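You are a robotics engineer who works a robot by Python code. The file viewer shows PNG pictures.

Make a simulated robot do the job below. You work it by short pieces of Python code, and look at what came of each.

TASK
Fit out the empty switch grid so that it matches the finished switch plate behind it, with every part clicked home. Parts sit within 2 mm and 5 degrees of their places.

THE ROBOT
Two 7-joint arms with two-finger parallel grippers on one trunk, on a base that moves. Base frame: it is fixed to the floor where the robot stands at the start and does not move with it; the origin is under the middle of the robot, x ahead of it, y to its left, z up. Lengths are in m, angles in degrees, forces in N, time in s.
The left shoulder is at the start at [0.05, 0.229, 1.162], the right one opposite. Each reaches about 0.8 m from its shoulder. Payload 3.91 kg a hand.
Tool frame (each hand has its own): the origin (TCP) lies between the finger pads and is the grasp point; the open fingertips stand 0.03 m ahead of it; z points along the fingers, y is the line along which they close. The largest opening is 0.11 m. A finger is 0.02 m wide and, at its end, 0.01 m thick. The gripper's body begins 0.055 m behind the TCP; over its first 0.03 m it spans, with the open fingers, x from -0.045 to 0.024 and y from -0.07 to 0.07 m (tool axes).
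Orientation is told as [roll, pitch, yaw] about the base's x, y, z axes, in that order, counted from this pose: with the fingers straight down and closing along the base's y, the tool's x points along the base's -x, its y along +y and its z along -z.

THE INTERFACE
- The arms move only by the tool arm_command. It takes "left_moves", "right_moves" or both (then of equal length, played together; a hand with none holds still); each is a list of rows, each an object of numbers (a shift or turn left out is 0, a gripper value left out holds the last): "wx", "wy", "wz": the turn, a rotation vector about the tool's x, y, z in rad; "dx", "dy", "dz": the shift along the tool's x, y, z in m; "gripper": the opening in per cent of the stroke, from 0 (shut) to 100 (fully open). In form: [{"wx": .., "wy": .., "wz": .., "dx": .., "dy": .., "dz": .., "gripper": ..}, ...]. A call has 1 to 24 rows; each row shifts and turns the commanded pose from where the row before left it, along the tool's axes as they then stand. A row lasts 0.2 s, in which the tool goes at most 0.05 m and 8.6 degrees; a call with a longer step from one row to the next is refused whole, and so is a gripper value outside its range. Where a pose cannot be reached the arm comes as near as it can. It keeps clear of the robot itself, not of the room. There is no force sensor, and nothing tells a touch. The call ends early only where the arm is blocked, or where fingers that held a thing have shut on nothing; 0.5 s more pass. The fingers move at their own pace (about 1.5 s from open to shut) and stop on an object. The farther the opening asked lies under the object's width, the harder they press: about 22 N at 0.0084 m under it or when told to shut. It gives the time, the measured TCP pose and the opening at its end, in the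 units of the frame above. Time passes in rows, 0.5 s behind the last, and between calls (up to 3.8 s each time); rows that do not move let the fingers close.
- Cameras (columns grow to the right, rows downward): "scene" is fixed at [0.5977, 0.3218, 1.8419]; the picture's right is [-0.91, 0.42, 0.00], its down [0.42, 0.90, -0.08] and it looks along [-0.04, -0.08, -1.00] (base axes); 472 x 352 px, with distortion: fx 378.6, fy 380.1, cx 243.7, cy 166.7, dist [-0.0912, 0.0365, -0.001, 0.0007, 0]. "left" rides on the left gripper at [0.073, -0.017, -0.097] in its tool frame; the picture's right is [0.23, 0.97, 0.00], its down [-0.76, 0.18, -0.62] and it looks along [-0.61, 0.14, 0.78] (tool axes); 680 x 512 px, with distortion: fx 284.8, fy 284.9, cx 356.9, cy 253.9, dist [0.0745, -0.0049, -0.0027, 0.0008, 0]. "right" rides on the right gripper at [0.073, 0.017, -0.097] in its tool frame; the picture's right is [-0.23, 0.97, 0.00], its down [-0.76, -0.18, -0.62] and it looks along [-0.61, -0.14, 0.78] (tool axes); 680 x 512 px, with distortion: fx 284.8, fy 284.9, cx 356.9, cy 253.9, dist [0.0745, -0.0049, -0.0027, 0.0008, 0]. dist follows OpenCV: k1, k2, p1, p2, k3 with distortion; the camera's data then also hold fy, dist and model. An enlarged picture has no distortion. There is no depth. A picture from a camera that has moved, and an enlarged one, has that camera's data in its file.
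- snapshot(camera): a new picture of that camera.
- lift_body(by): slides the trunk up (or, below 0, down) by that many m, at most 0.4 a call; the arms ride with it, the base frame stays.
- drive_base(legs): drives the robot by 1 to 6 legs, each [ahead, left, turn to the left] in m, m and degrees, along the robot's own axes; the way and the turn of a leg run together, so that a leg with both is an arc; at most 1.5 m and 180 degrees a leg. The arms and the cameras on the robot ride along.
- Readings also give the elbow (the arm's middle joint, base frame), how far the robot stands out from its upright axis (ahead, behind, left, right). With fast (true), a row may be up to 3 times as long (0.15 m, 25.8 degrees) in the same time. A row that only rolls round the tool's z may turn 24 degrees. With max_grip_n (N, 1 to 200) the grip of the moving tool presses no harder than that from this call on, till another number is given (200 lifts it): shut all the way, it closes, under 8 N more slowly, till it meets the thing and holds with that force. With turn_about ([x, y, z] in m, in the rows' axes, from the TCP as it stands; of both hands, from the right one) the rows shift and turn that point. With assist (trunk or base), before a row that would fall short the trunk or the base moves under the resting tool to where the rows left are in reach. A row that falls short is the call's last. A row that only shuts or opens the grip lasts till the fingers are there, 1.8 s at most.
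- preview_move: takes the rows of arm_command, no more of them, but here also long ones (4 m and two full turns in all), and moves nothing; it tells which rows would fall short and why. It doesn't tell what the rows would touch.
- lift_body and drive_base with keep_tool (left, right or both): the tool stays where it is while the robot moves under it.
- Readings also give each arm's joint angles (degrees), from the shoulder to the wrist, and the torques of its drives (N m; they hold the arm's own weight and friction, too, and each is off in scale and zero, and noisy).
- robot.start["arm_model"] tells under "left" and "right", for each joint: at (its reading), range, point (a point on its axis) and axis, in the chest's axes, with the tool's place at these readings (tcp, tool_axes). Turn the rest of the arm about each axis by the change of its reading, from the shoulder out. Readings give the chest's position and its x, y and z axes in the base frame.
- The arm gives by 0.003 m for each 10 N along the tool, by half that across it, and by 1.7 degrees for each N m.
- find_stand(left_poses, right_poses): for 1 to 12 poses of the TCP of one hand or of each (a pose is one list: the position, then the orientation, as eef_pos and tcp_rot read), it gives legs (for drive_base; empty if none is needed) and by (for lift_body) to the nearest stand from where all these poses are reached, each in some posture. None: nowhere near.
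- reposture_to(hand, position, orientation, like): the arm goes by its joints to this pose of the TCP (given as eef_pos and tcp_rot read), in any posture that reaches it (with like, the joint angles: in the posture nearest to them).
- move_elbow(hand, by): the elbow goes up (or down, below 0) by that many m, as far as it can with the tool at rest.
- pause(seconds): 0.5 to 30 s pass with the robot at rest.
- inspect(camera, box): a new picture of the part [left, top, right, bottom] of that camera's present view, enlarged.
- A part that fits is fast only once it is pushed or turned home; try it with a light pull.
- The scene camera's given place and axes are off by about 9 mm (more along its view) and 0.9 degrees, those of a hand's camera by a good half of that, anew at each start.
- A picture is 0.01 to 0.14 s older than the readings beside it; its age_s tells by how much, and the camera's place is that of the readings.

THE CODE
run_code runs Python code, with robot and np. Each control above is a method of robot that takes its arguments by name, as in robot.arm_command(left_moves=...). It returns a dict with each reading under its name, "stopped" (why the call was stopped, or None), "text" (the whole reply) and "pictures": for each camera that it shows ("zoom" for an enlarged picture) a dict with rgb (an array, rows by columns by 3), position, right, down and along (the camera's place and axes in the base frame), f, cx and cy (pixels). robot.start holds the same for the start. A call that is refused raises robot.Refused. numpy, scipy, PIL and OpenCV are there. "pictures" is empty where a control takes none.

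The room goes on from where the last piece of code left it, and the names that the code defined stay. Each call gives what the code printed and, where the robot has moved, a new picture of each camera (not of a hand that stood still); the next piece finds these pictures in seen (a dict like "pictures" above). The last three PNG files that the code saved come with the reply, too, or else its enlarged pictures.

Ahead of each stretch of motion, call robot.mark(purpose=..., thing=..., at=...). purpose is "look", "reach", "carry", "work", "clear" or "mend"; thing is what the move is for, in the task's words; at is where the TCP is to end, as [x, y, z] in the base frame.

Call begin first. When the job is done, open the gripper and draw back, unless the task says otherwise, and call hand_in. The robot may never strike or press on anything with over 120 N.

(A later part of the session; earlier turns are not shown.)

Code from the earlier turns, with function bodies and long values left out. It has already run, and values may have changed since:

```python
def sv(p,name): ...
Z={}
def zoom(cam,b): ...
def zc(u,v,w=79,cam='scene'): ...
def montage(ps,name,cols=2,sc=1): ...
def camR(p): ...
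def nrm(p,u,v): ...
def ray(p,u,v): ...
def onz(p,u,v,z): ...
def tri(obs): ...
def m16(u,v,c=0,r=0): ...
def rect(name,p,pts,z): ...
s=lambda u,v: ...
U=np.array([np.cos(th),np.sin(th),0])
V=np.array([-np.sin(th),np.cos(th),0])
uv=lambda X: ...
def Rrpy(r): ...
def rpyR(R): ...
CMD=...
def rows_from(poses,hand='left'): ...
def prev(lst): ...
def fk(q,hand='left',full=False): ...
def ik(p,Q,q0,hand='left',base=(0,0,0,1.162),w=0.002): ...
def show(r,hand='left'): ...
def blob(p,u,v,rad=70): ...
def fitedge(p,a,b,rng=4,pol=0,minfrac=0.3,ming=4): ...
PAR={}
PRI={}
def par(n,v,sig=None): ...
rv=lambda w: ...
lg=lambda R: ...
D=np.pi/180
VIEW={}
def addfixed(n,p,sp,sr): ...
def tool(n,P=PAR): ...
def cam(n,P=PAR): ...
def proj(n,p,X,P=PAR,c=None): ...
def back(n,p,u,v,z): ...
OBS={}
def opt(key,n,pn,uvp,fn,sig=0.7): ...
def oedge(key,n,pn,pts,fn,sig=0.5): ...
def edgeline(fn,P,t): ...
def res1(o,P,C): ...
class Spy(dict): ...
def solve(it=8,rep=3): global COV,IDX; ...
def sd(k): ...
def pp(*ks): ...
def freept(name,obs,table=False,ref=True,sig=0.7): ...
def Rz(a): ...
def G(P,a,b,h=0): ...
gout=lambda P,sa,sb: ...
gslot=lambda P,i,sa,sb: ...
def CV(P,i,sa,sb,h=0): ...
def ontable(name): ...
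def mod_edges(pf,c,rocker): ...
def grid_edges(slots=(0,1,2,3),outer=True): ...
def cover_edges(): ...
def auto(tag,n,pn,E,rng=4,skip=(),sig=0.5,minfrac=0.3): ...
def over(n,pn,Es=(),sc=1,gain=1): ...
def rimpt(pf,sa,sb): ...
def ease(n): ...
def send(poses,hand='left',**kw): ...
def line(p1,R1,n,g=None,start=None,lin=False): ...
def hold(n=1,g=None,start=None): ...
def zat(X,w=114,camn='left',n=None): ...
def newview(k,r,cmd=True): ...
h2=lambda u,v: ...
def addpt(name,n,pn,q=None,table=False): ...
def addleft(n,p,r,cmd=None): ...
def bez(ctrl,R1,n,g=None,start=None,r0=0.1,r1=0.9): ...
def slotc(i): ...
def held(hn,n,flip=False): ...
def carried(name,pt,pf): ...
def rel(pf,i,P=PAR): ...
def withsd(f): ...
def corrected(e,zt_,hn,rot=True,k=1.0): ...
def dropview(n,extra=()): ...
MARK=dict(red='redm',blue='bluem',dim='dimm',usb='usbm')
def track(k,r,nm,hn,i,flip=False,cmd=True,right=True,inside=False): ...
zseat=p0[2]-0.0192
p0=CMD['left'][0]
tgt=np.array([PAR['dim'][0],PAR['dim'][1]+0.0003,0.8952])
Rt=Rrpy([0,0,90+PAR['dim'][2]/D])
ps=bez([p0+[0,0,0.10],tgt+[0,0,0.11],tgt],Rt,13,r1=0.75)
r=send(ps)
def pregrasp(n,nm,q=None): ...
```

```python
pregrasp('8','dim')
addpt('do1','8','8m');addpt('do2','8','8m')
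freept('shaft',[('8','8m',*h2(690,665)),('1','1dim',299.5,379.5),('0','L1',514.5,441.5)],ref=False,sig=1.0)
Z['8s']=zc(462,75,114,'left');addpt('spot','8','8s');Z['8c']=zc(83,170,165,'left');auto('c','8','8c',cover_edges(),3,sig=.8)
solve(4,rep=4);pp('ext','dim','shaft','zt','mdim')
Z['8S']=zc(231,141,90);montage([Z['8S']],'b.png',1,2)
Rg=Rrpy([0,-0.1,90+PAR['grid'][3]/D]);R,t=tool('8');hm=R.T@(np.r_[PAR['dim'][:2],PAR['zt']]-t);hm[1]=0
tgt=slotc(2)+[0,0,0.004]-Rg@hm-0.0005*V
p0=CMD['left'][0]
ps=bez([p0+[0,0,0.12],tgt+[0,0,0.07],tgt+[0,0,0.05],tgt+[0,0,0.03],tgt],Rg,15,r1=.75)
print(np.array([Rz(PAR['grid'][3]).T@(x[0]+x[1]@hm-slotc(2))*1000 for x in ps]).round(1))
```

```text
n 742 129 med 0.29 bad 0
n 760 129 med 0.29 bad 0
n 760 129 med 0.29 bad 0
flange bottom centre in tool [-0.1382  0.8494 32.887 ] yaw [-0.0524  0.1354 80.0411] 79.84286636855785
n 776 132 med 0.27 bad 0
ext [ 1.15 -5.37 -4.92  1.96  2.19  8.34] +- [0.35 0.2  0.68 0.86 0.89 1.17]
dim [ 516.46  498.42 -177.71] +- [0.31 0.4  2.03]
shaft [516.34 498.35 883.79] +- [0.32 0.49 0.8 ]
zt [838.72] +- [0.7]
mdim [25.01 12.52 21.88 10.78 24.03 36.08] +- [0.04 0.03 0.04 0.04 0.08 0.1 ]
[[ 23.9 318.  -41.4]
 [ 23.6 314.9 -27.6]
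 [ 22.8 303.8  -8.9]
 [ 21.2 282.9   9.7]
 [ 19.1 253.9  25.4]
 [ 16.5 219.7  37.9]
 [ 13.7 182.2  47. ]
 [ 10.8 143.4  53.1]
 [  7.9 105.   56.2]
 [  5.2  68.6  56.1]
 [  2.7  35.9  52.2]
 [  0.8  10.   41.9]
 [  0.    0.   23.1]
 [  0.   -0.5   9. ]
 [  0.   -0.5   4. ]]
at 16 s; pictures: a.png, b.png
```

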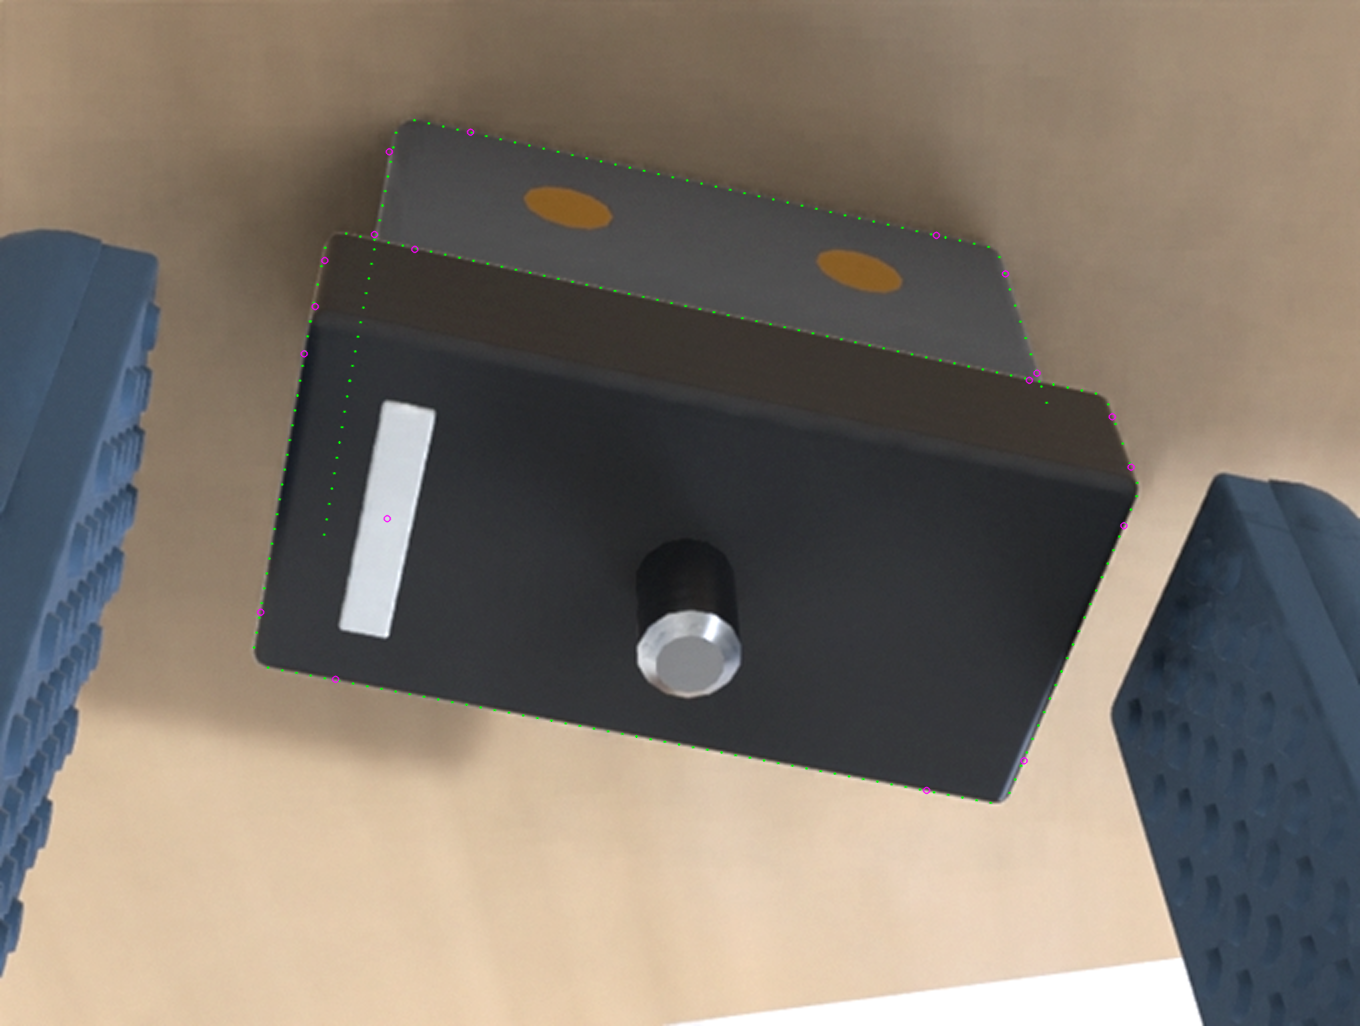

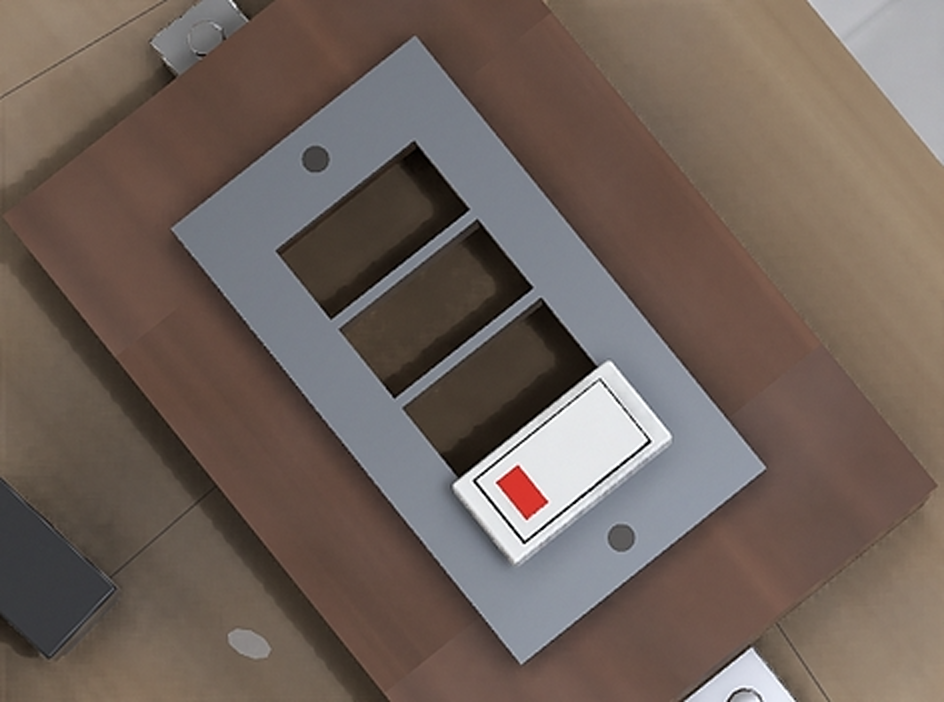

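```python
def carry_path(i,hm,n=13,up=0.11):
    tgt=slotc(i)+[0,0,0.003]-Rg@hm-0.0004*V;p0=CMD['left'][0];t1=tgt+[0,0,0.016]
    ps=bez([p0+[0,0,up],t1+[0,0,0.04],t1+[0,0,0.02],t1],Rg,n,r1=.85);ps+=line(tgt,Rg,3,start=ps[-1],lin=True)
    return ps,tgt
def rview(n):
    VIEW['R'+n]=dict(kind='f',R=VIEW['R']['R'],t=VIEW['R']['t']);par('vR'+n,PAR['vR'],[.001]*3+[.1*D]*3)
def dropview(n):
    for k in [k for k in OBS if k[1] in(n,'R'+n) or k[2]==n+'R']:OBS.pop(k)
    for k in ['v'+n,'h'+n,'vR'+n]:PAR.pop(k,None);PRI.pop(k,None)
DOTS=dict(red=['ro1','ro2'],dim=['do1','do2'],blue=[],usb=[])
def track(k,r,nm,hn,i,flip=False,right=True,inside=False):
    newview(k,r,not inside);n=str(k)
    if inside: par('h'+n,PAR[hn],[.0003,.0001,.002,.2*D,.5*D,.2*D]);hn='h'+n
    pf=held(hn,n,flip)
    Z[n+'m']=zat(tool(n)[1]+[0,0,-0.045],165,n=n);Z[n+'g']=zat(slotc(i-1.4),230,n=n)
    if right:Z[n+'R']=zc(465,250,114,'right');rview(n)
    sk=[('gs',i,1),('gs',i,0),('gs',i,2)]+([('gs',i,3)] if inside else []);sl=range(i+1)
    ME=lambda v:{k_:f for k_,f in mod_edges(pf,cam(v)[1],0).items() if not(inside and k_[0]=='bd') and not(v[0]!='R' and k_[1]==1)}
    for pt in [MARK[nm]]+([] if inside else DOTS[nm]):
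        fn=carried(nm,pt,pf);opt(pt,n,n+'m',blob(Z[n+'m'],*proj(n,Z[n+'m'],fn(PAR))),fn)
    for rng in(8,4,3):
        auto('g',n,n+'g',grid_edges(sl),rng,skip=sk+([('gs',i,3)] if rng>4 else []))
        if rng<8:
            auto('g',n,n+'m',grid_edges(sl),rng,skip=sk);auto(nm,n,n+'m',ME(n),rng,sig=.7)
        if right:auto('g','R'+n,n+'R',grid_edges(sl),3,skip=sk+[('go',1)])
        if right and rng<4:auto(nm,'R'+n,n+'R',ME('R'+n),2,sig=.7,minfrac=.25)
        solve(3,rep=4 if rng==3 else 99)
    e=withsd(lambda:rel(pf,i));print('tool',tool(n)[1],'-cmd mm',(1000*(tool(n)[1]-CMD['left'][0])).round(2),rpyR(tool(n)[0]));pp(hn)
    ims=[over(n,n+'m',[ME(n)],gain=1.5),over(n,n+'g',[grid_edges(sl)],gain=1.2)]
    if right:ims.append(over('R'+n,n+'R',[ME('R'+n)]))
    montage(ims,'a.png');return e
robot.mark(purpose='reach',thing='dimmer module',at=CMD['left'][0].tolist())
r=send(hold(1,0));assert 0.046<r['left_gripper_width']<0.052
ps,tgt=carry_path(2,hm,14,0.12)
robot.mark(purpose='carry',thing='dimmer module',at=tgt.tolist())
r=send(ps);par('hd',np.r_[hm,0,0,0]);e=track(9,r,'dim','hd',2)
```

```text
t 17.4 stopped None pos [0.5174, 0.4989, 0.8948] rot [-0.2, 0.2, 80.1] w 0.0489
  meas-cmd mm [ 1.1  0.4 -0.4] cmd rot [ 0.    0.   79.92] q [70.2, 59.1, -71.7, 61.4, -99.2, 86.1, -98.9] tq [11.79, 3.6, 5.97, 0.12, -0.02, -0.11, 0.1] chest [-0.0003, 0.0003, 1.1614]
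t 21.3 stopped None pos [0.5649, 0.1825, 0.9455] rot [0.1, 0.0, 102.6] w 0.0489
  meas-cmd mm [ 0.4 -0.1  0.9] cmd rot [  0.    -0.1  102.93] q [78.6, 29.1, -74.9, 71.7, -102.3, 95.7, -36.6] tq [15.12, 0.74, 6.38, 0.32, -0.04, -0.22, 0.13] chest [-0.0004, 0.0005, 1.1607]
n 838 150 med 0.29 bad 0
n 866 150 med 0.28 bad 0
n 880 150 med 0.29 bad 0
[ 0.35 -1.03  3.85 -0.31 -0.12 -0.57] +- [0.09 0.07 0.12 0.16 0.19 0.12]
tool [0.5648 0.1825 0.9457] -cmd mm [ 0.37 -0.09  1.09] [  0.1055   0.014  102.674 ]
hd [ 0.2  -0.09 57.    3.97  5.15  5.5 ] +- [0.28 0.14 0.58 3.09 2.75 2.16]
at 21 s; pictures: scene, left, a.png
```

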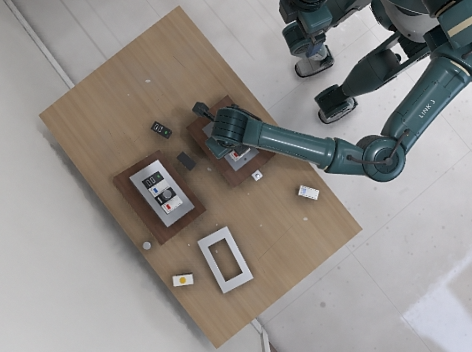

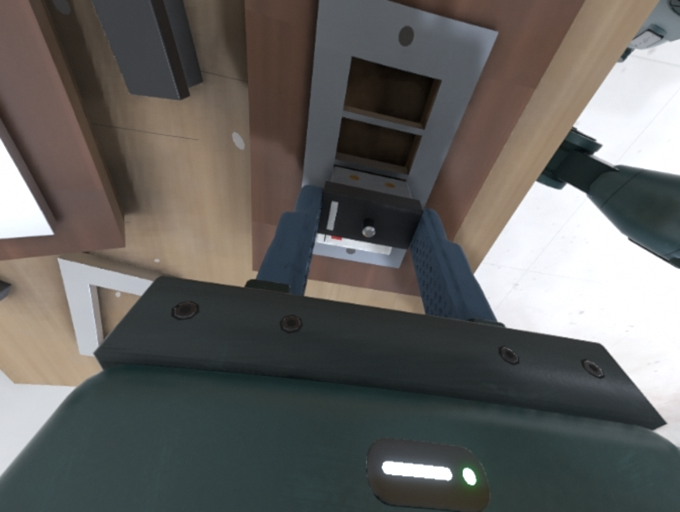

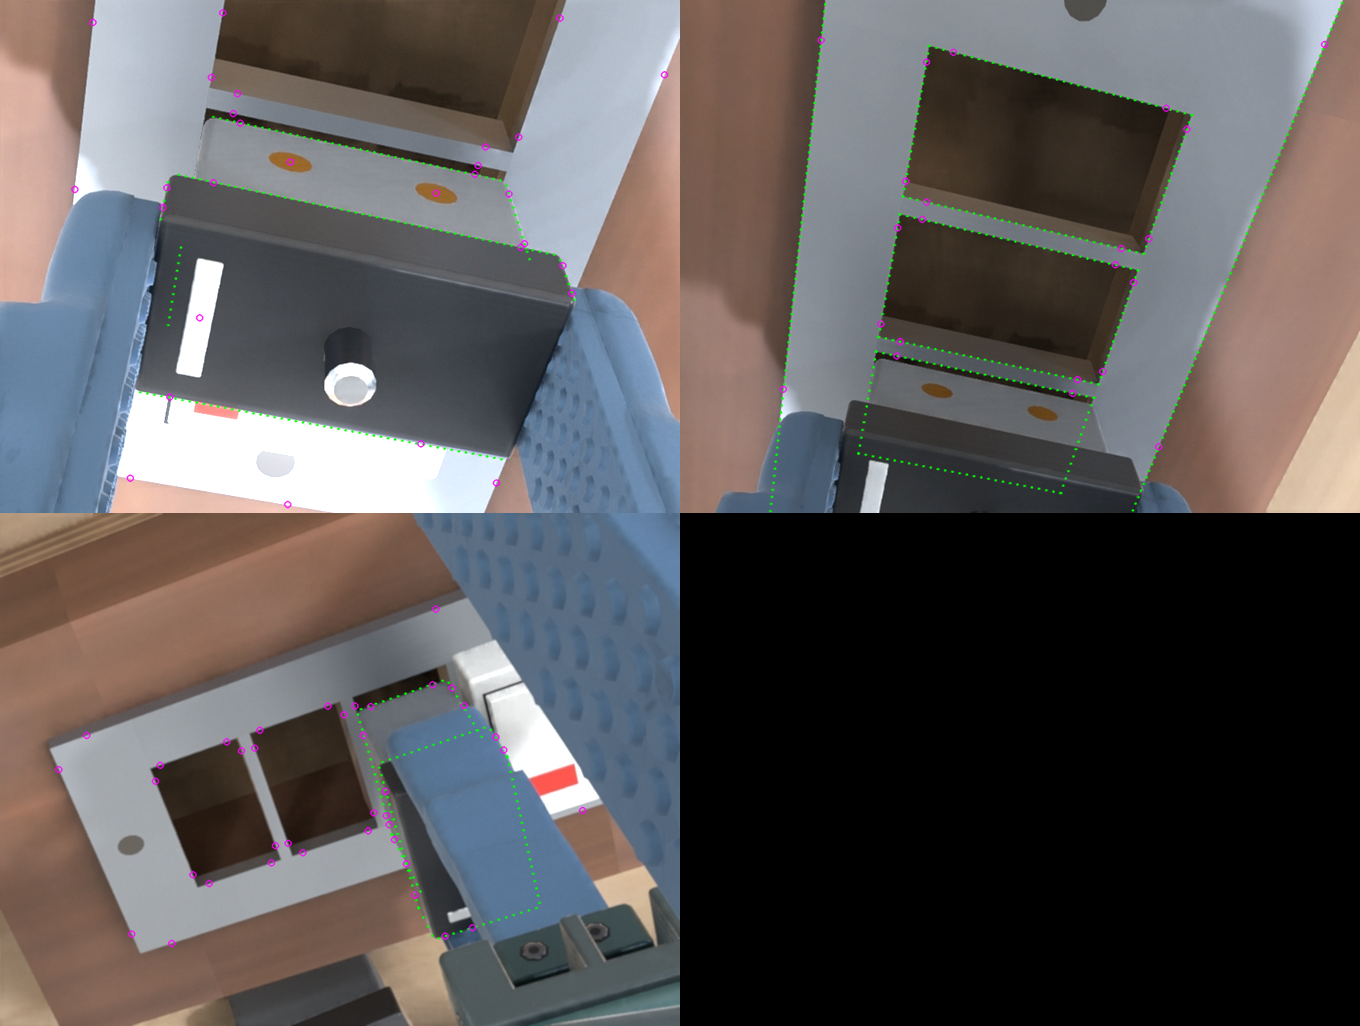

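```python
e2=e.copy();e2[3:]*=0.65;e2[0]*=0.7
p1,R1=corrected(e2,1.3,'hd',k=0.9)
robot.mark(purpose='carry',thing='dimmer module',at=(p1-[0,0,0.024]).tolist())
r=send(line(p1,R1,2));e=track(10,r,'dim','hd',2)
```

```text
t 22.1 stopped None pos [0.5642, 0.184, 0.9428] rot [-0.1, -0.3, 103.2] w 0.0489
  meas-cmd mm [0.  0.7 0.8] cmd rot [  0.08  -0.3  103.3 ] q [78.4, 29.2, -75.1, 71.9, -102.8, 95.5, -36.0] tq [14.77, -0.24, 6.44, 0.07, -0.11, -0.13, 0.08] chest [-0.0003, 0.0005, 1.1607]
n 942 162 med 0.29 bad 0
n 970 162 med 0.29 bad 0
n 984 162 med 0.29 bad 0
[ 0.87  0.27  0.98  0.02 -0.29 -0.01] +- [0.07 0.06 0.1  0.12 0.15 0.09]
tool [0.5648 0.1835 0.9428] -cmd mm [0.64 0.27 0.72] [ -0.0873  -0.3228 103.1944]
hd [ 0.27 -0.09 56.85  3.48  5.25  5.19] +- [0.26 0.12 0.53 2.37 2.06 1.65]
at 22 s; pictures: scene, a.png
```

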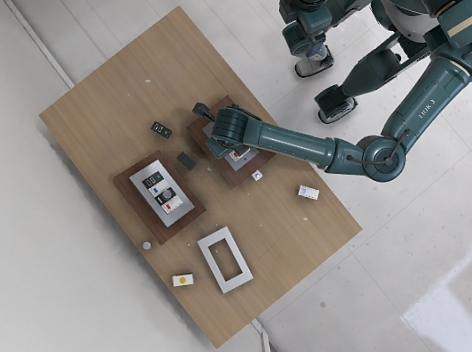

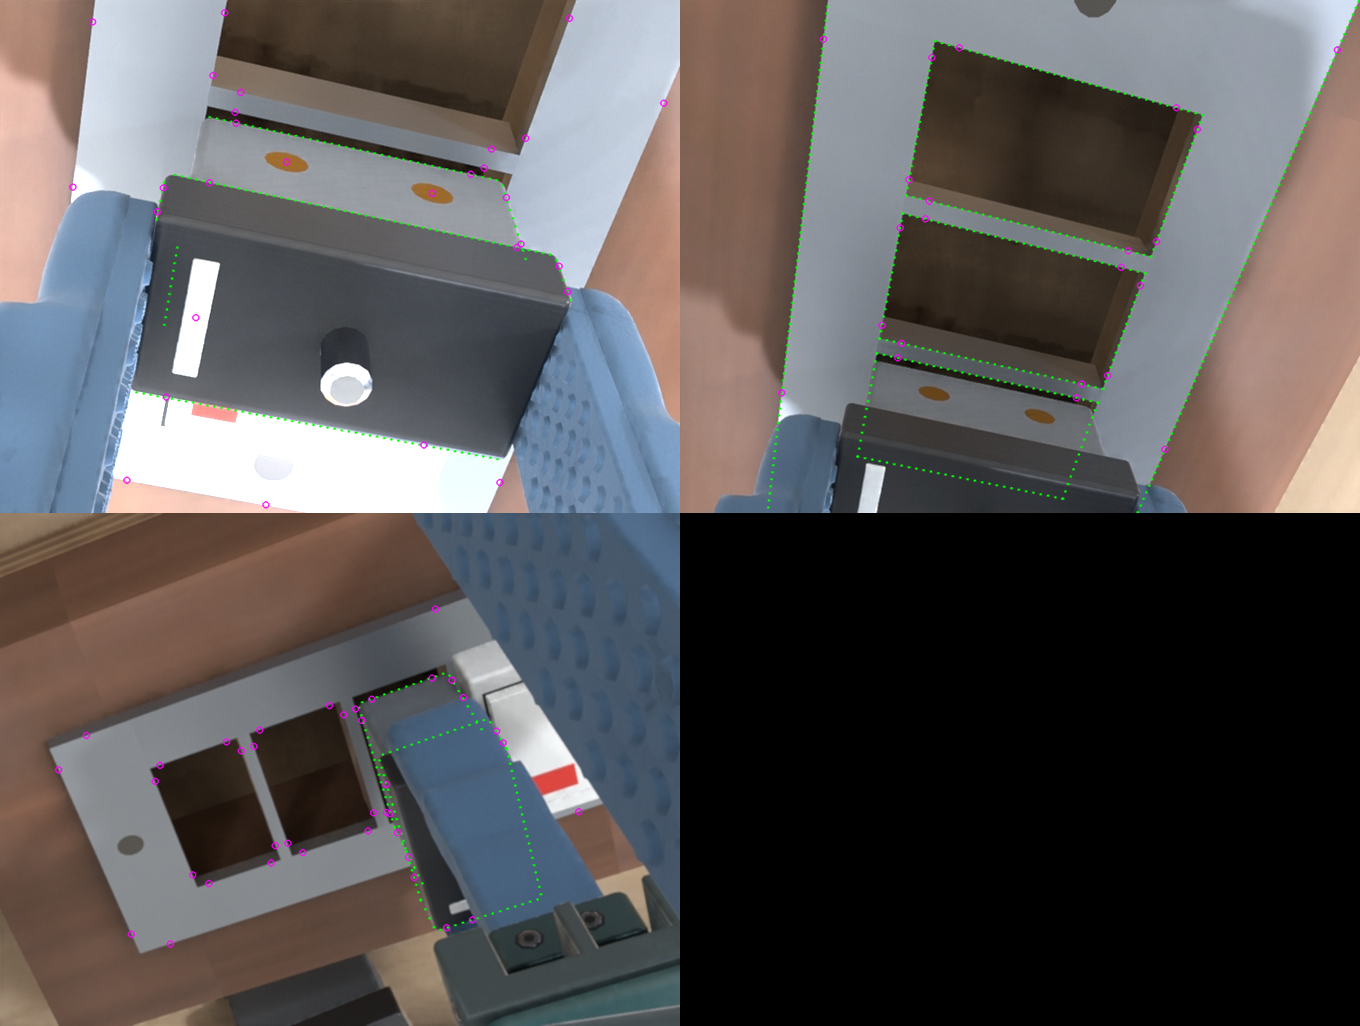

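```python
e2=e.copy();e2[3:]*=0.4;e2[1]*=0.8
p1,R1=corrected(e2,0.9,'hd',k=0.9);ps=line(p1,R1,1);ps+=line(p1-[0,0,0.005],R1,3,start=ps[-1])
r=send(ps);e=track(11,r,'dim','hd',2,inside=True)
```

```text
t 23.1 stopped None pos [0.5645, 0.1834, 0.9378] rot [-0.2, -0.3, 103.2] w 0.0489
  meas-cmd mm [0.9 0.5 0.8] cmd rot [  0.19  -0.29 103.31] q [77.9, 29.3, -75.3, 72.2, -103.0, 95.0, -35.8] tq [14.48, 0.6, 6.11, 0.67, -0.01, -0.13, 0.12] chest [-0.0003, 0.0005, 1.1607]
n 1046 180 med 0.29 bad 0
n 1066 180 med 0.29 bad 0
n 1068 180 med 0.29 bad 0
[-0.13 -0.1  -4.06 -0.08 -0.37  0.02] +- [0.09 0.2  0.21 0.37 0.16 0.12]
tool [0.5638 0.183  0.9378] -cmd mm [0.26 0.08 0.87] [ -0.1841  -0.3138 103.1861]
h11 [ 0.31 -0.08 56.92  3.2   6.89  4.48] +- [0.22 0.08 0.47 2.51 6.3  2.15]
at 23 s; pictures: scene, left, a.png
```

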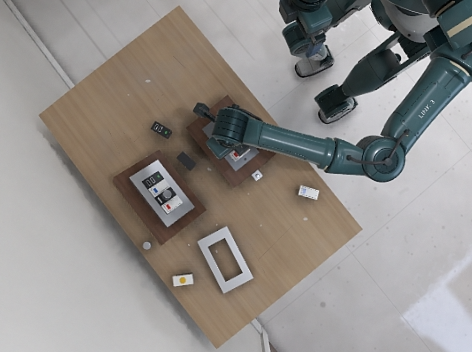

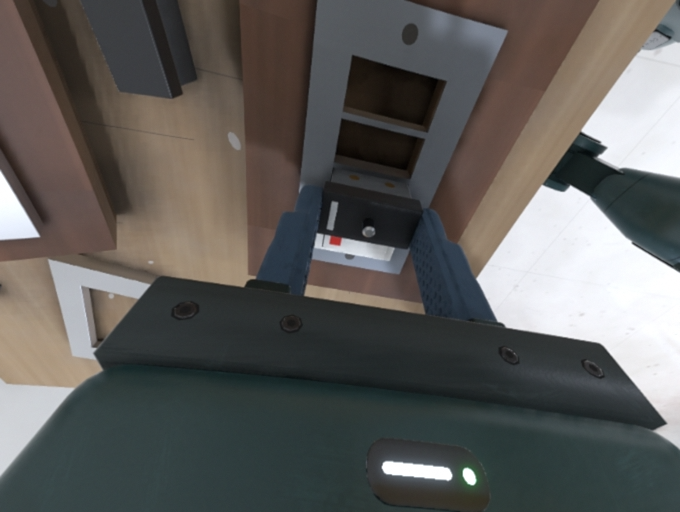

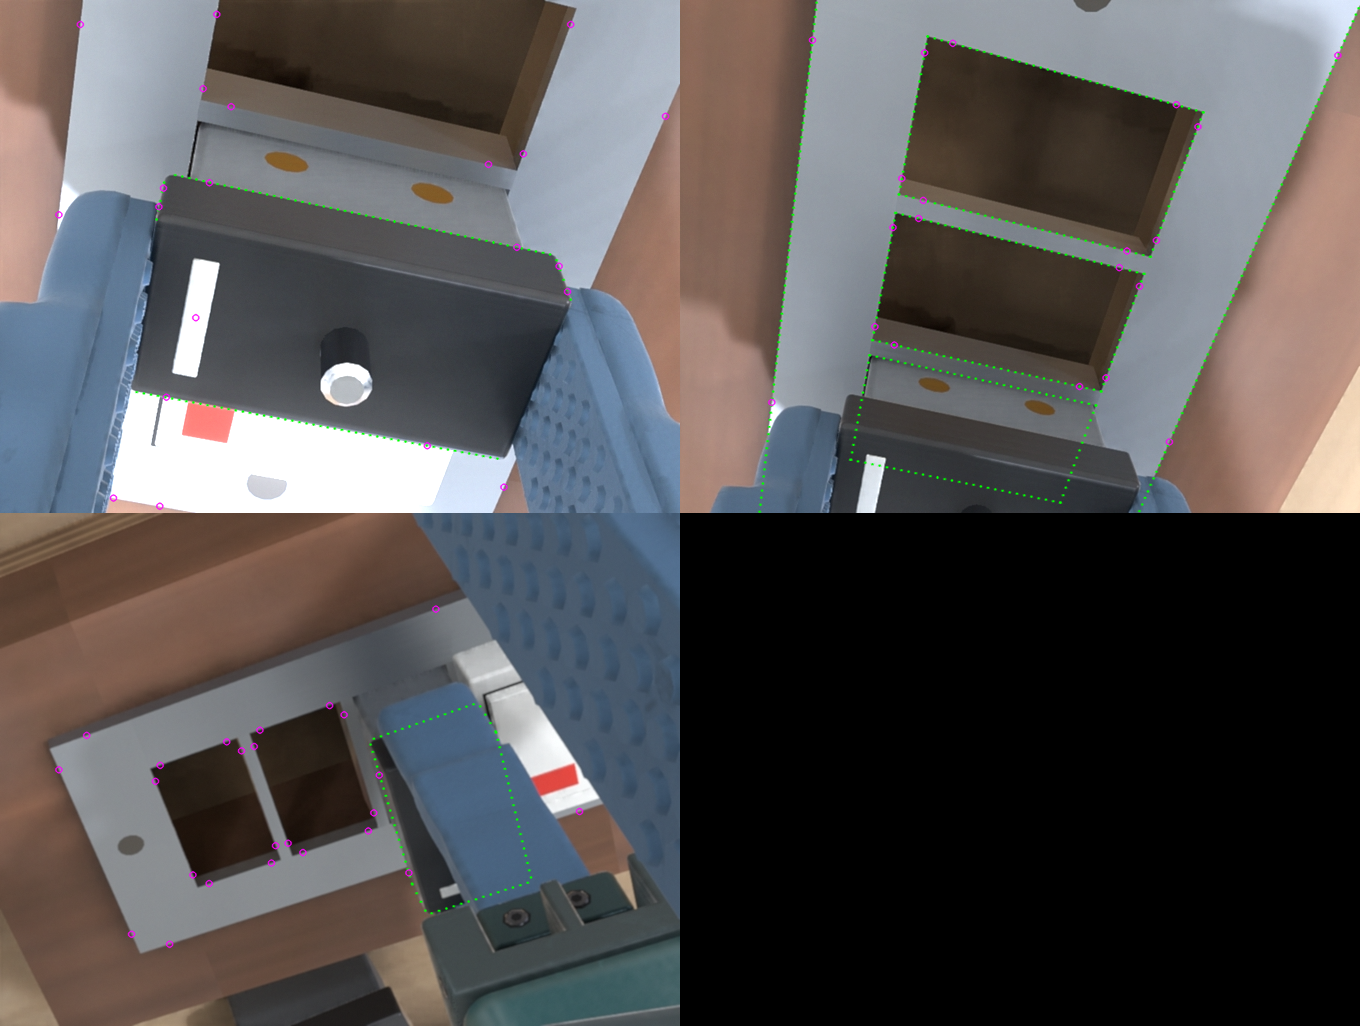

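```python
def fkz(r):return fk(r['left_joint angles'])[0][2]+r['chest position'][2]
def push_home(e,thing,r0,bias=-0.00015):
    p0=CMD['left'][0]+bias*V;zseat=p0[2]-(0.024+e[2]/1000)
    robot.mark(purpose='work',thing=thing,at=[p0[0],p0[1],zseat])
    off=fkz(r0)-p0[2]
    r=send(line([p0[0],p0[1],zseat+0.008],None,3,lin=True));lag=fkz(r)-off-CMD['left'][0][2];print('lag',lag)
    assert lag<0.002
    r=send(line([p0[0],p0[1],zseat-0.0058],None,4,lin=True));return r,zseat
dropview('11')
r,zseat=push_home(e,'dimmer module',r);e=track(12,r,'dim','hd',2,inside=True)
```

```text
t 24.0 stopped None pos [0.5643, 0.1831, 0.9261] rot [-0.2, -0.2, 103.2] w 0.0489
  meas-cmd mm [0.7 0.3 1.1] cmd rot [  0.19  -0.29 103.31] q [76.9, 29.2, -75.7, 71.8, -103.6, 93.8, -36.0] tq [13.33, 0.03, 5.36, 0.3, -0.03, -0.25, 0.11] chest [-0.0006, 0.0005, 1.1607]
lag 0.00048284076292548495
t 25.1 stopped None pos [0.5646, 0.1837, 0.9179] rot [0.0, 0.0, 103.2] w 0.0489
  meas-cmd mm [1.  0.9 6.7] cmd rot [  0.19  -0.29 103.31] q [76.0, 29.1, -75.9, 71.2, -103.9, 92.7, -36.5] tq [9.51, 0.42, 3.51, 0.33, 0.1, -0.2, 0.13] chest [-0.0006, -0.0004, 1.1614]
n 1046 180 med 0.29 bad 0
n 1070 180 med 0.3 bad 0
n 1076 180 med 0.31 bad 0
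[  0.15   0.22 -24.73  -0.23  -0.24  -0.06] +- [0.09 0.2  0.14 0.36 0.16 0.12]
tool [0.5642 0.1835 0.9175] -cmd mm [0.64 0.73 6.23] [ -0.0303  -0.0159 103.1739]
h12 [ 0.13 -0.07 57.08  3.72  4.33  5.65] +- [0.22 0.08 0.46 2.48 6.16 2.06]
at 25 s; pictures: scene, left, a.png
```

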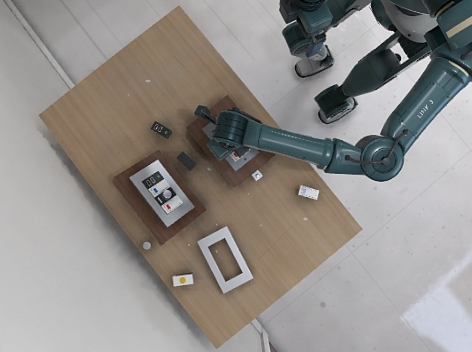

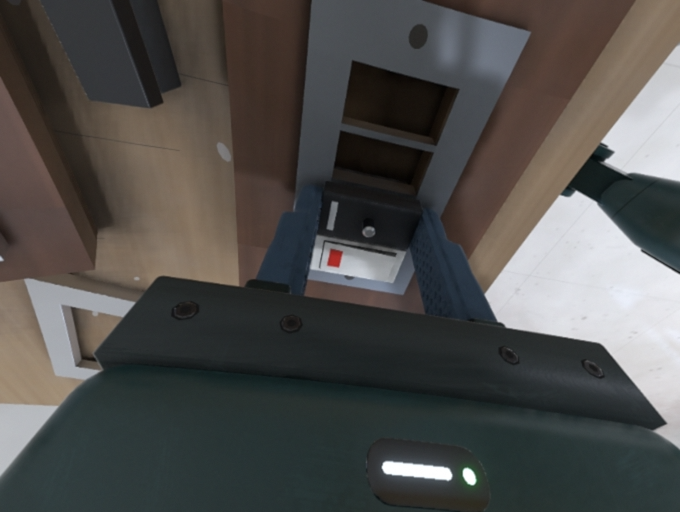

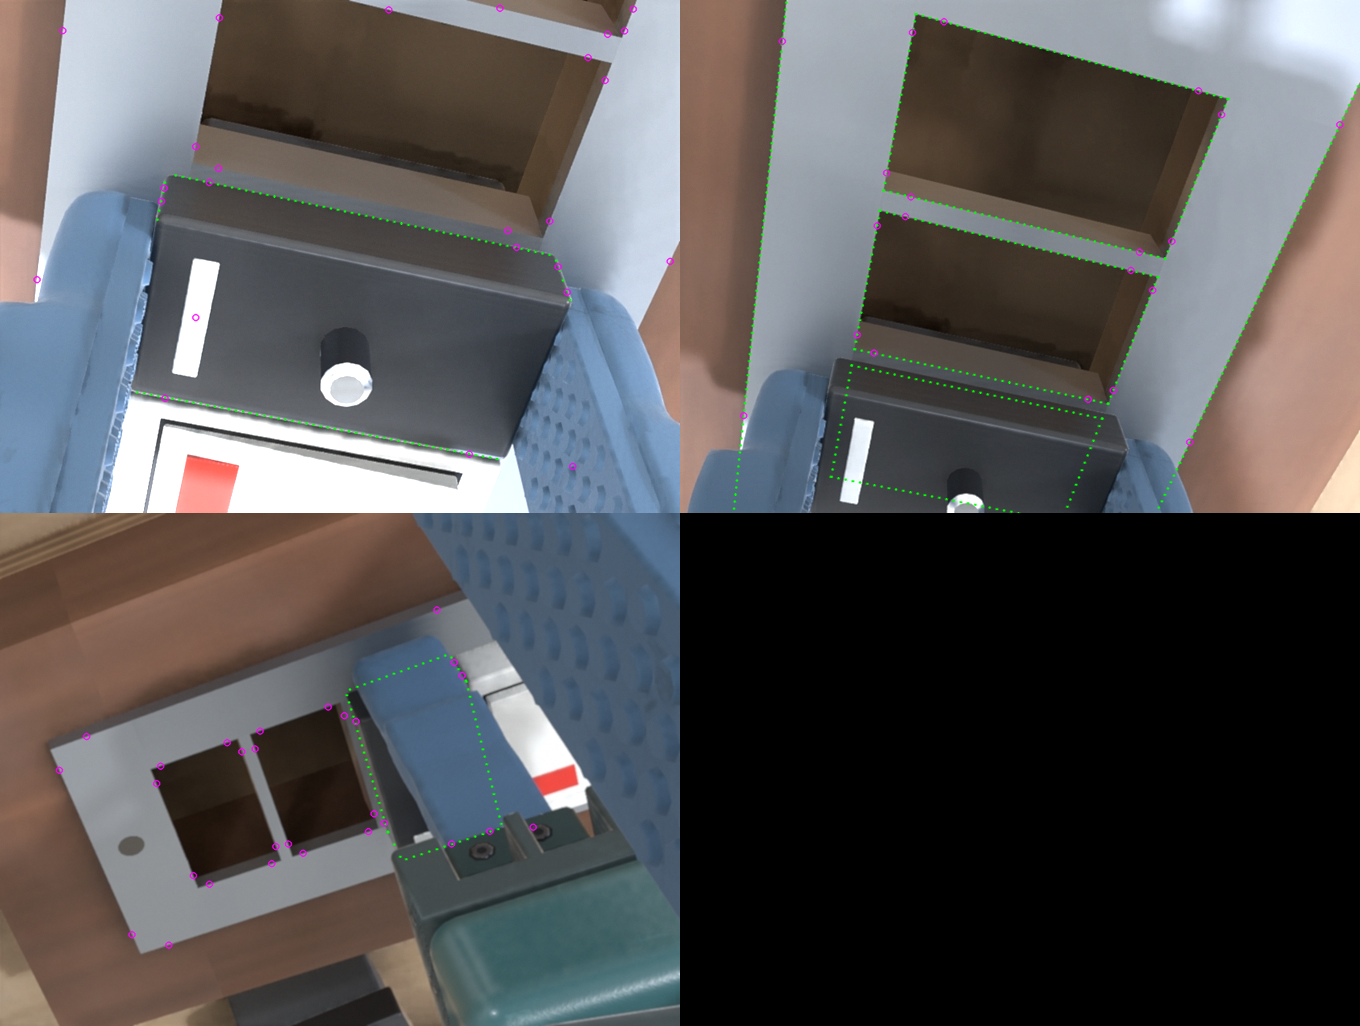

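```python
def pull(zseat,thing,d=0.0025):
    p0=CMD['left'][0];robot.mark(purpose='work',thing=thing,at=[p0[0],p0[1],zseat+d])
    return send(line([p0[0],p0[1],zseat+d],None,2))
dropview('12')
r=pull(zseat,'dimmer module');e=track(13,r,'dim','hd',2,inside=True,right=False)
```

```text
t 25.7 stopped None pos [0.5646, 0.1836, 0.9179] rot [0.0, -0.1, 103.2] w 0.0489
  meas-cmd mm [ 1.   0.8 -1.6] cmd rot [  0.19  -0.29 103.31] q [76.2, 29.1, -76.0, 71.4, -103.8, 92.9, -36.3] tq [16.73, -0.84, 7.22, 0.92, 0.47, -0.01, 0.13] chest [0.0008, -0.0005, 1.1611]
n 1018 174 med 0.28 bad 0
n 1042 174 med 0.29 bad 0
n 1042 174 med 0.3 bad 0
[  0.2    0.23 -24.52  -0.06  -0.25  -0.09] +- [0.1  0.23 0.24 0.37 0.16 0.13]
tool [0.5643 0.1833 0.9176] -cmd mm [ 0.74  0.55 -1.94] [  0.0165  -0.1716 103.1709]
h13 [ 0.2  -0.12 56.9   4.67  4.09  5.96] +- [0.23 0.08 0.48 2.54 6.42 2.26]
at 26 s; pictures: scene, a.png
```

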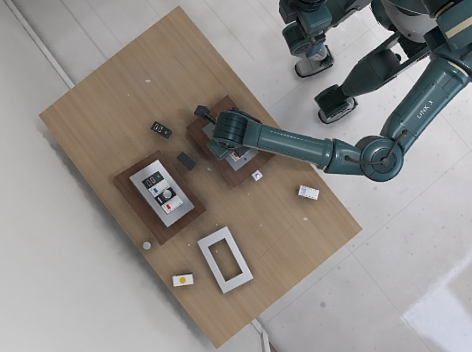

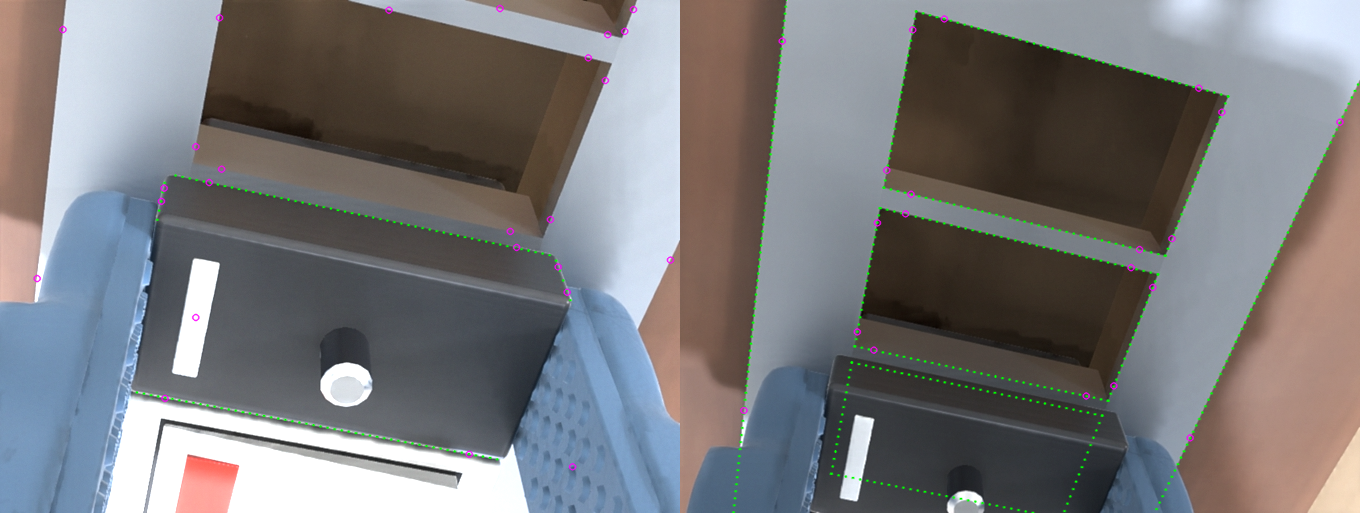

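```python
dropview('13');solve(3,rep=5)
p0=CMD['left'][0]
robot.mark(purpose='clear',thing='dimmer module',at=p0.tolist())
r=send(hold(1,60))
tgt=np.array([PAR['blue'][0]-0.0003,PAR['blue'][1],0.8952]);Rt=Rrpy([0,0,90+PAR['blue'][2]/D-0.1])
robot.mark(purpose='reach',thing='blue rocker module',at=tgt.tolist())
ps=bez([p0+[0,0,0.09],tgt+[0,0,0.11],tgt+[0,0,0.04],tgt],Rt,13,r0=0.16,r1=0.83)
r=send(ps);newview(14,r);pregrasp('14','blue')
```

```text
n 984 162 med 0.29 bad 0
t 26.2 stopped None pos [0.5643, 0.1824, 0.9204] rot [0.0, 0.0, 103.2] w 0.066
  meas-cmd mm [ 0.7 -0.4  0.9] cmd rot [  0.19  -0.29 103.31] q [76.3, 29.0, -76.0, 71.5, -103.8, 93.1, -36.2] tq [15.18, -0.19, 6.35, 0.36, 0.05, -0.05, 0.07] chest [0.0004, -0.0007, 1.1615]
t 29.2 stopped None pos [0.4423, 0.3775, 0.895] rot [-0.1, 0.1, 48.0] w 0.066
  meas-cmd mm [-0.9 -0.8 -0.2] cmd rot [ 0.    0.   48.03] q [67.1, 68.3, -75.0, 98.8, -99.2, 85.0, -102.2] tq [9.02, 2.92, 6.79, -0.11, -0.11, -0.25, 0.12] chest [0.0004, -0.0007, 1.1614]
n 992 168 med 0.29 bad 0
n 1010 168 med 0.3 bad 0
n 1010 168 med 0.3 bad 0
flange bottom centre in tool [-0.2972 -0.3197 31.7533] yaw [-0.0075 -0.0051 47.9749] 48.14218947643462
at 29 s; pictures: scene, left, a.png
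```

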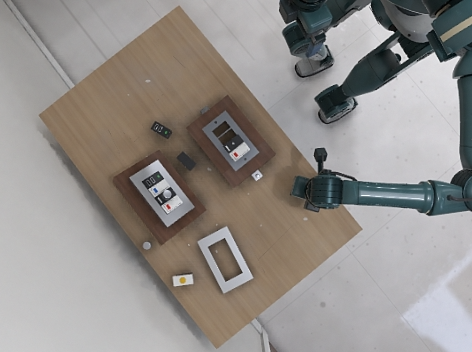

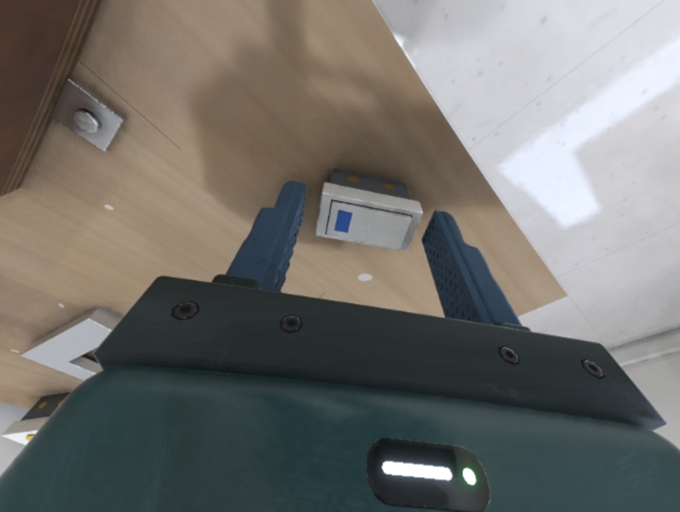

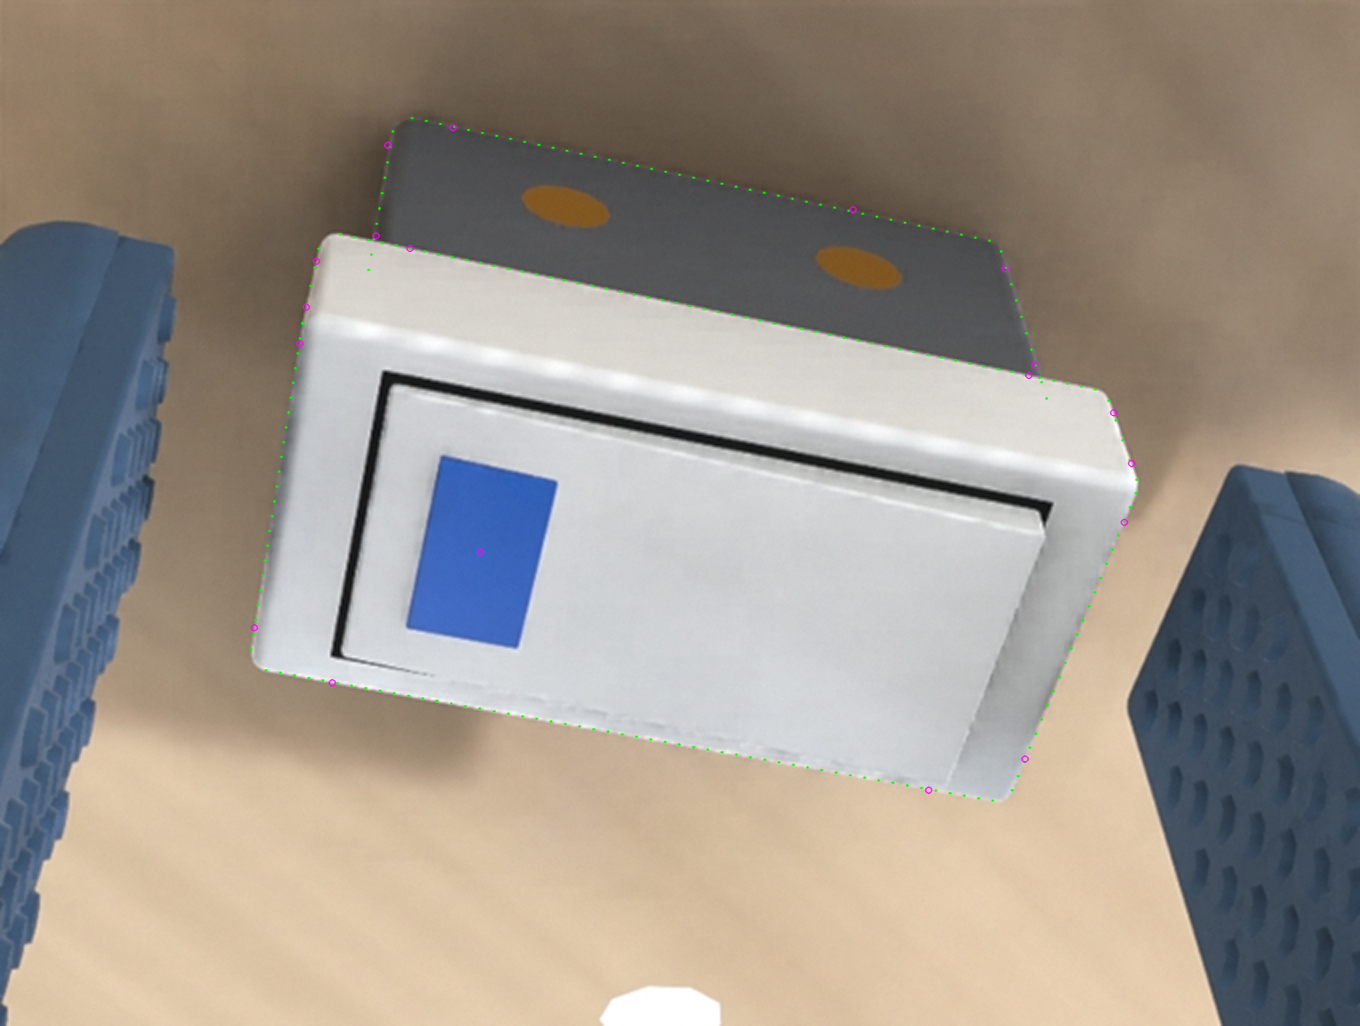

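```python
_carried=carried
def carried(name,pt,pf): return _carried('red' if pt in('ro1','ro2') else name,pt,pf)
DOTS['blue']=['ro1','ro2']
for pt in DOTS['blue']:
    fn=carried('blue',pt,ontable('blue'));opt('b'+pt,'14','14m',blob(Z['14m'],*proj('14',Z['14m'],fn(PAR))),fn)
Z['14a']=zc(365,277,114,'left');Z['14b']=zc(109,207,114,'left');addpt('spot','14','14a');addpt('spot2','14','14b');solve(4,rep=4);pp('ext','zt','grid')
R,t=tool('14');hm=R.T@(np.r_[PAR['blue'][:2],PAR['zt']]-t);hm[1]=0;print(hm)
Rg=Rrpy([0.05,-0.25,90+PAR['grid'][3]/D+0.2])
def carry_path(i,hm,n=13,up=0.11):
    tgt=slotc(i)+[0,0,0.002]-Rg@hm-0.0003*U-0.0001*V;p0=CMD['left'][0];t1=tgt+[0,0,0.018]
    ps=bez([p0+[0,0,up],t1+[0,0,0.045],t1+[0,0,0.025],t1],Rg,n,r1=.87);ps+=line(tgt,Rg,3,start=ps[-1],lin=True)
    print(np.array([Rz(PAR['grid'][3]).T@(x[0]+x[1]@hm-slotc(i))*1000 for x in ps]).round(0).T)
    return ps,tgt
ps,tgt=carry_path(1,hm,13,0.12)
robot.mark(purpose='reach',thing='blue rocker module',at=CMD['left'][0].tolist())
r=send(hold(1,0));assert 0.046<r['left_gripper_width']<0.052
robot.mark(purpose='carry',thing='blue rocker module',at=tgt.tolist())
r=send(ps);par('hb',np.r_[hm,0,0,0]);e=track(15,r,'blue','hb',1)
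```

```text
code11:5: RuntimeWarning: Mean of empty slice.
  c=im[v-1:v+2,u-1:u+2].mean((0,1)); d=np.linalg.norm(im-c,axis=2)
numpy/_core/_methods.py:136: RuntimeWarning: invalid value encountered in divide
  ret = um.true_divide(
Traceback (most recent call last):
  File "code30", line 7, in <module>
    Z['14a']=zc(365,277,114,'left');Z['14b']=zc(109,207,114,'left');addpt('spot','14','14a');addpt('spot2','14','14b');solve(4,rep=4);pp('ext','zt','grid')
                                                                                             ~~~~~^^^^^^^^^^^^^^^^^^^^
  File "code15", line 6, in addpt
    opt(name,n,pn,blob(Z[pn],*q),fn,0.7)
                  ~~~~^^^^^^^^^^
  File "code11", line 9, in blob
    lab,_n=ni.label((d<t)&near); m=ni.binary_fill_holes(lab==lab[v,u])
                                                             ~~~^^^^^
IndexError: index 806 is out of bounds for axis 0 with size 513
at 29 s; pictures: 121_zoom.png, 122_zoom.png
```

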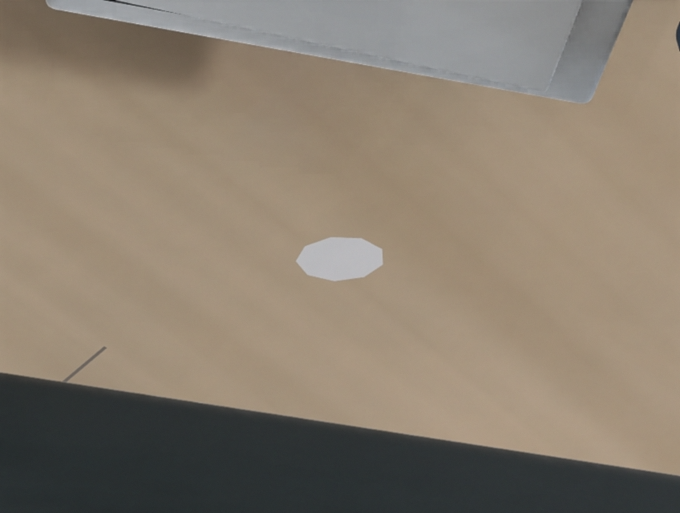

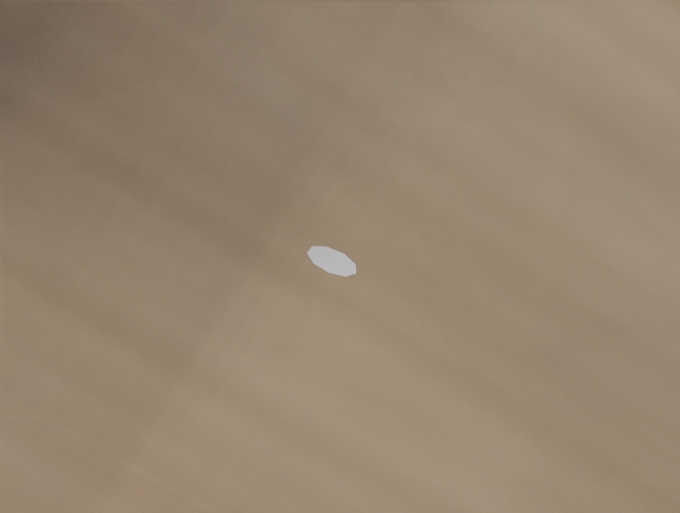

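```python
solve(4,rep=4);pp('ext','zt','grid')
R,t=tool('14');hm=R.T@(np.r_[PAR['blue'][:2],PAR['zt']]-t);hm[1]=0;print(hm)
Rg=Rrpy([0.05,-0.25,90+PAR['grid'][3]/D+0.2])
def carry_path(i,hm,n=13,up=0.11):
    tgt=slotc(i)+[0,0,0.002]-Rg@hm-0.0003*U-0.0001*V;p0=CMD['left'][0];t1=tgt+[0,0,0.018]
    ps=bez([p0+[0,0,up],t1+[0,0,0.045],t1+[0,0,0.025],t1],Rg,n,r1=.87);ps+=line(tgt,Rg,3,start=ps[-1],lin=True)
    print(np.array([Rz(PAR['grid'][3]).T@(x[0]+x[1]@hm-slotc(i))*1000 for x in ps]).round(0).T)
    return ps,tgt
ps,tgt=carry_path(1,hm,13,0.12)
robot.mark(purpose='reach',thing='blue rocker module',at=CMD['left'][0].tolist())
r=send(hold(1,0));assert 0.046<r['left_gripper_width']<0.052
robot.mark(purpose='carry',thing='blue rocker module',at=tgt.tolist())
r=send(ps);par('hb',np.r_[hm,0,0,0]);e=track(15,r,'blue','hb',1)
```

```text
n 1016 168 med 0.27 bad 0
ext [ 1.18 -5.34 -5.03  1.75  2.3   9.17] +- [0.27 0.18 0.5  0.77 0.75 0.92]
zt [838.93] +- [0.55]
grid [567.01 170.79 884.99 225.32] +- [0.23 0.29 0.53 0.9 ]
[-0.0003  0.      0.0557]
[[-74. -73. -70. -65. -56. -46. -36. -26. -16.  -8.  -2.  -0.  -0.  -0.  -0.  -0.]
 [243. 240. 231. 211. 184. 152. 118.  84.  53.  26.   6.   0.  -0.  -0.  -0.  -0.]
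 [-40. -26.  -6.  15.  31.  42.  49.  52.  52.  47.  38.  25.  20.  14.   8.   2.]]
t 30.6 stopped None pos [0.4423, 0.3775, 0.8949] rot [0.0, 0.1, 48.0] w 0.0493
  meas-cmd mm [-0.9 -0.8 -0.3] cmd rot [ 0.    0.   48.03] q [67.1, 68.3, -75.0, 98.8, -99.2, 85.0, -102.1] tq [9.51, 3.48, 6.82, -0.08, -0.05, -0.14, 0.09] chest [0.0004, -0.0007, 1.1614]
t 34.2 stopped None pos [0.571, 0.1572, 0.9431] rot [-0.2, -0.2, 102.8] w 0.0493
  meas-cmd mm [ 1.3 -0.5  0.4] cmd rot [  0.05  -0.25 103.11] q [79.4, 25.2, -76.2, 69.0, -102.4, 95.1, -35.0] tq [15.29, 0.24, 6.29, 0.16, -0.06, -0.26, 0.04] chest [0.0001, 0.0012, 1.1587]
n 1064 186 med 0.3 bad 0
n 1090 186 med 0.3 bad 0
n 1102 186 med 0.31 bad 0
[ 0.29 -0.24  2.54 -0.31 -0.33 -0.2 ] +- [0.09 0.09 0.13 0.17 0.19 0.12]
tool [0.57   0.1579 0.9431] -cmd mm [0.28 0.14 0.4 ] [ -0.0816  -0.1668 102.8814]
hb [-0.18 -0.16 55.67  4.27  8.37  3.05] +- [0.25 0.13 0.5  3.04 2.94 2.11]
at 34 s; pictures: scene, left, a.png
```

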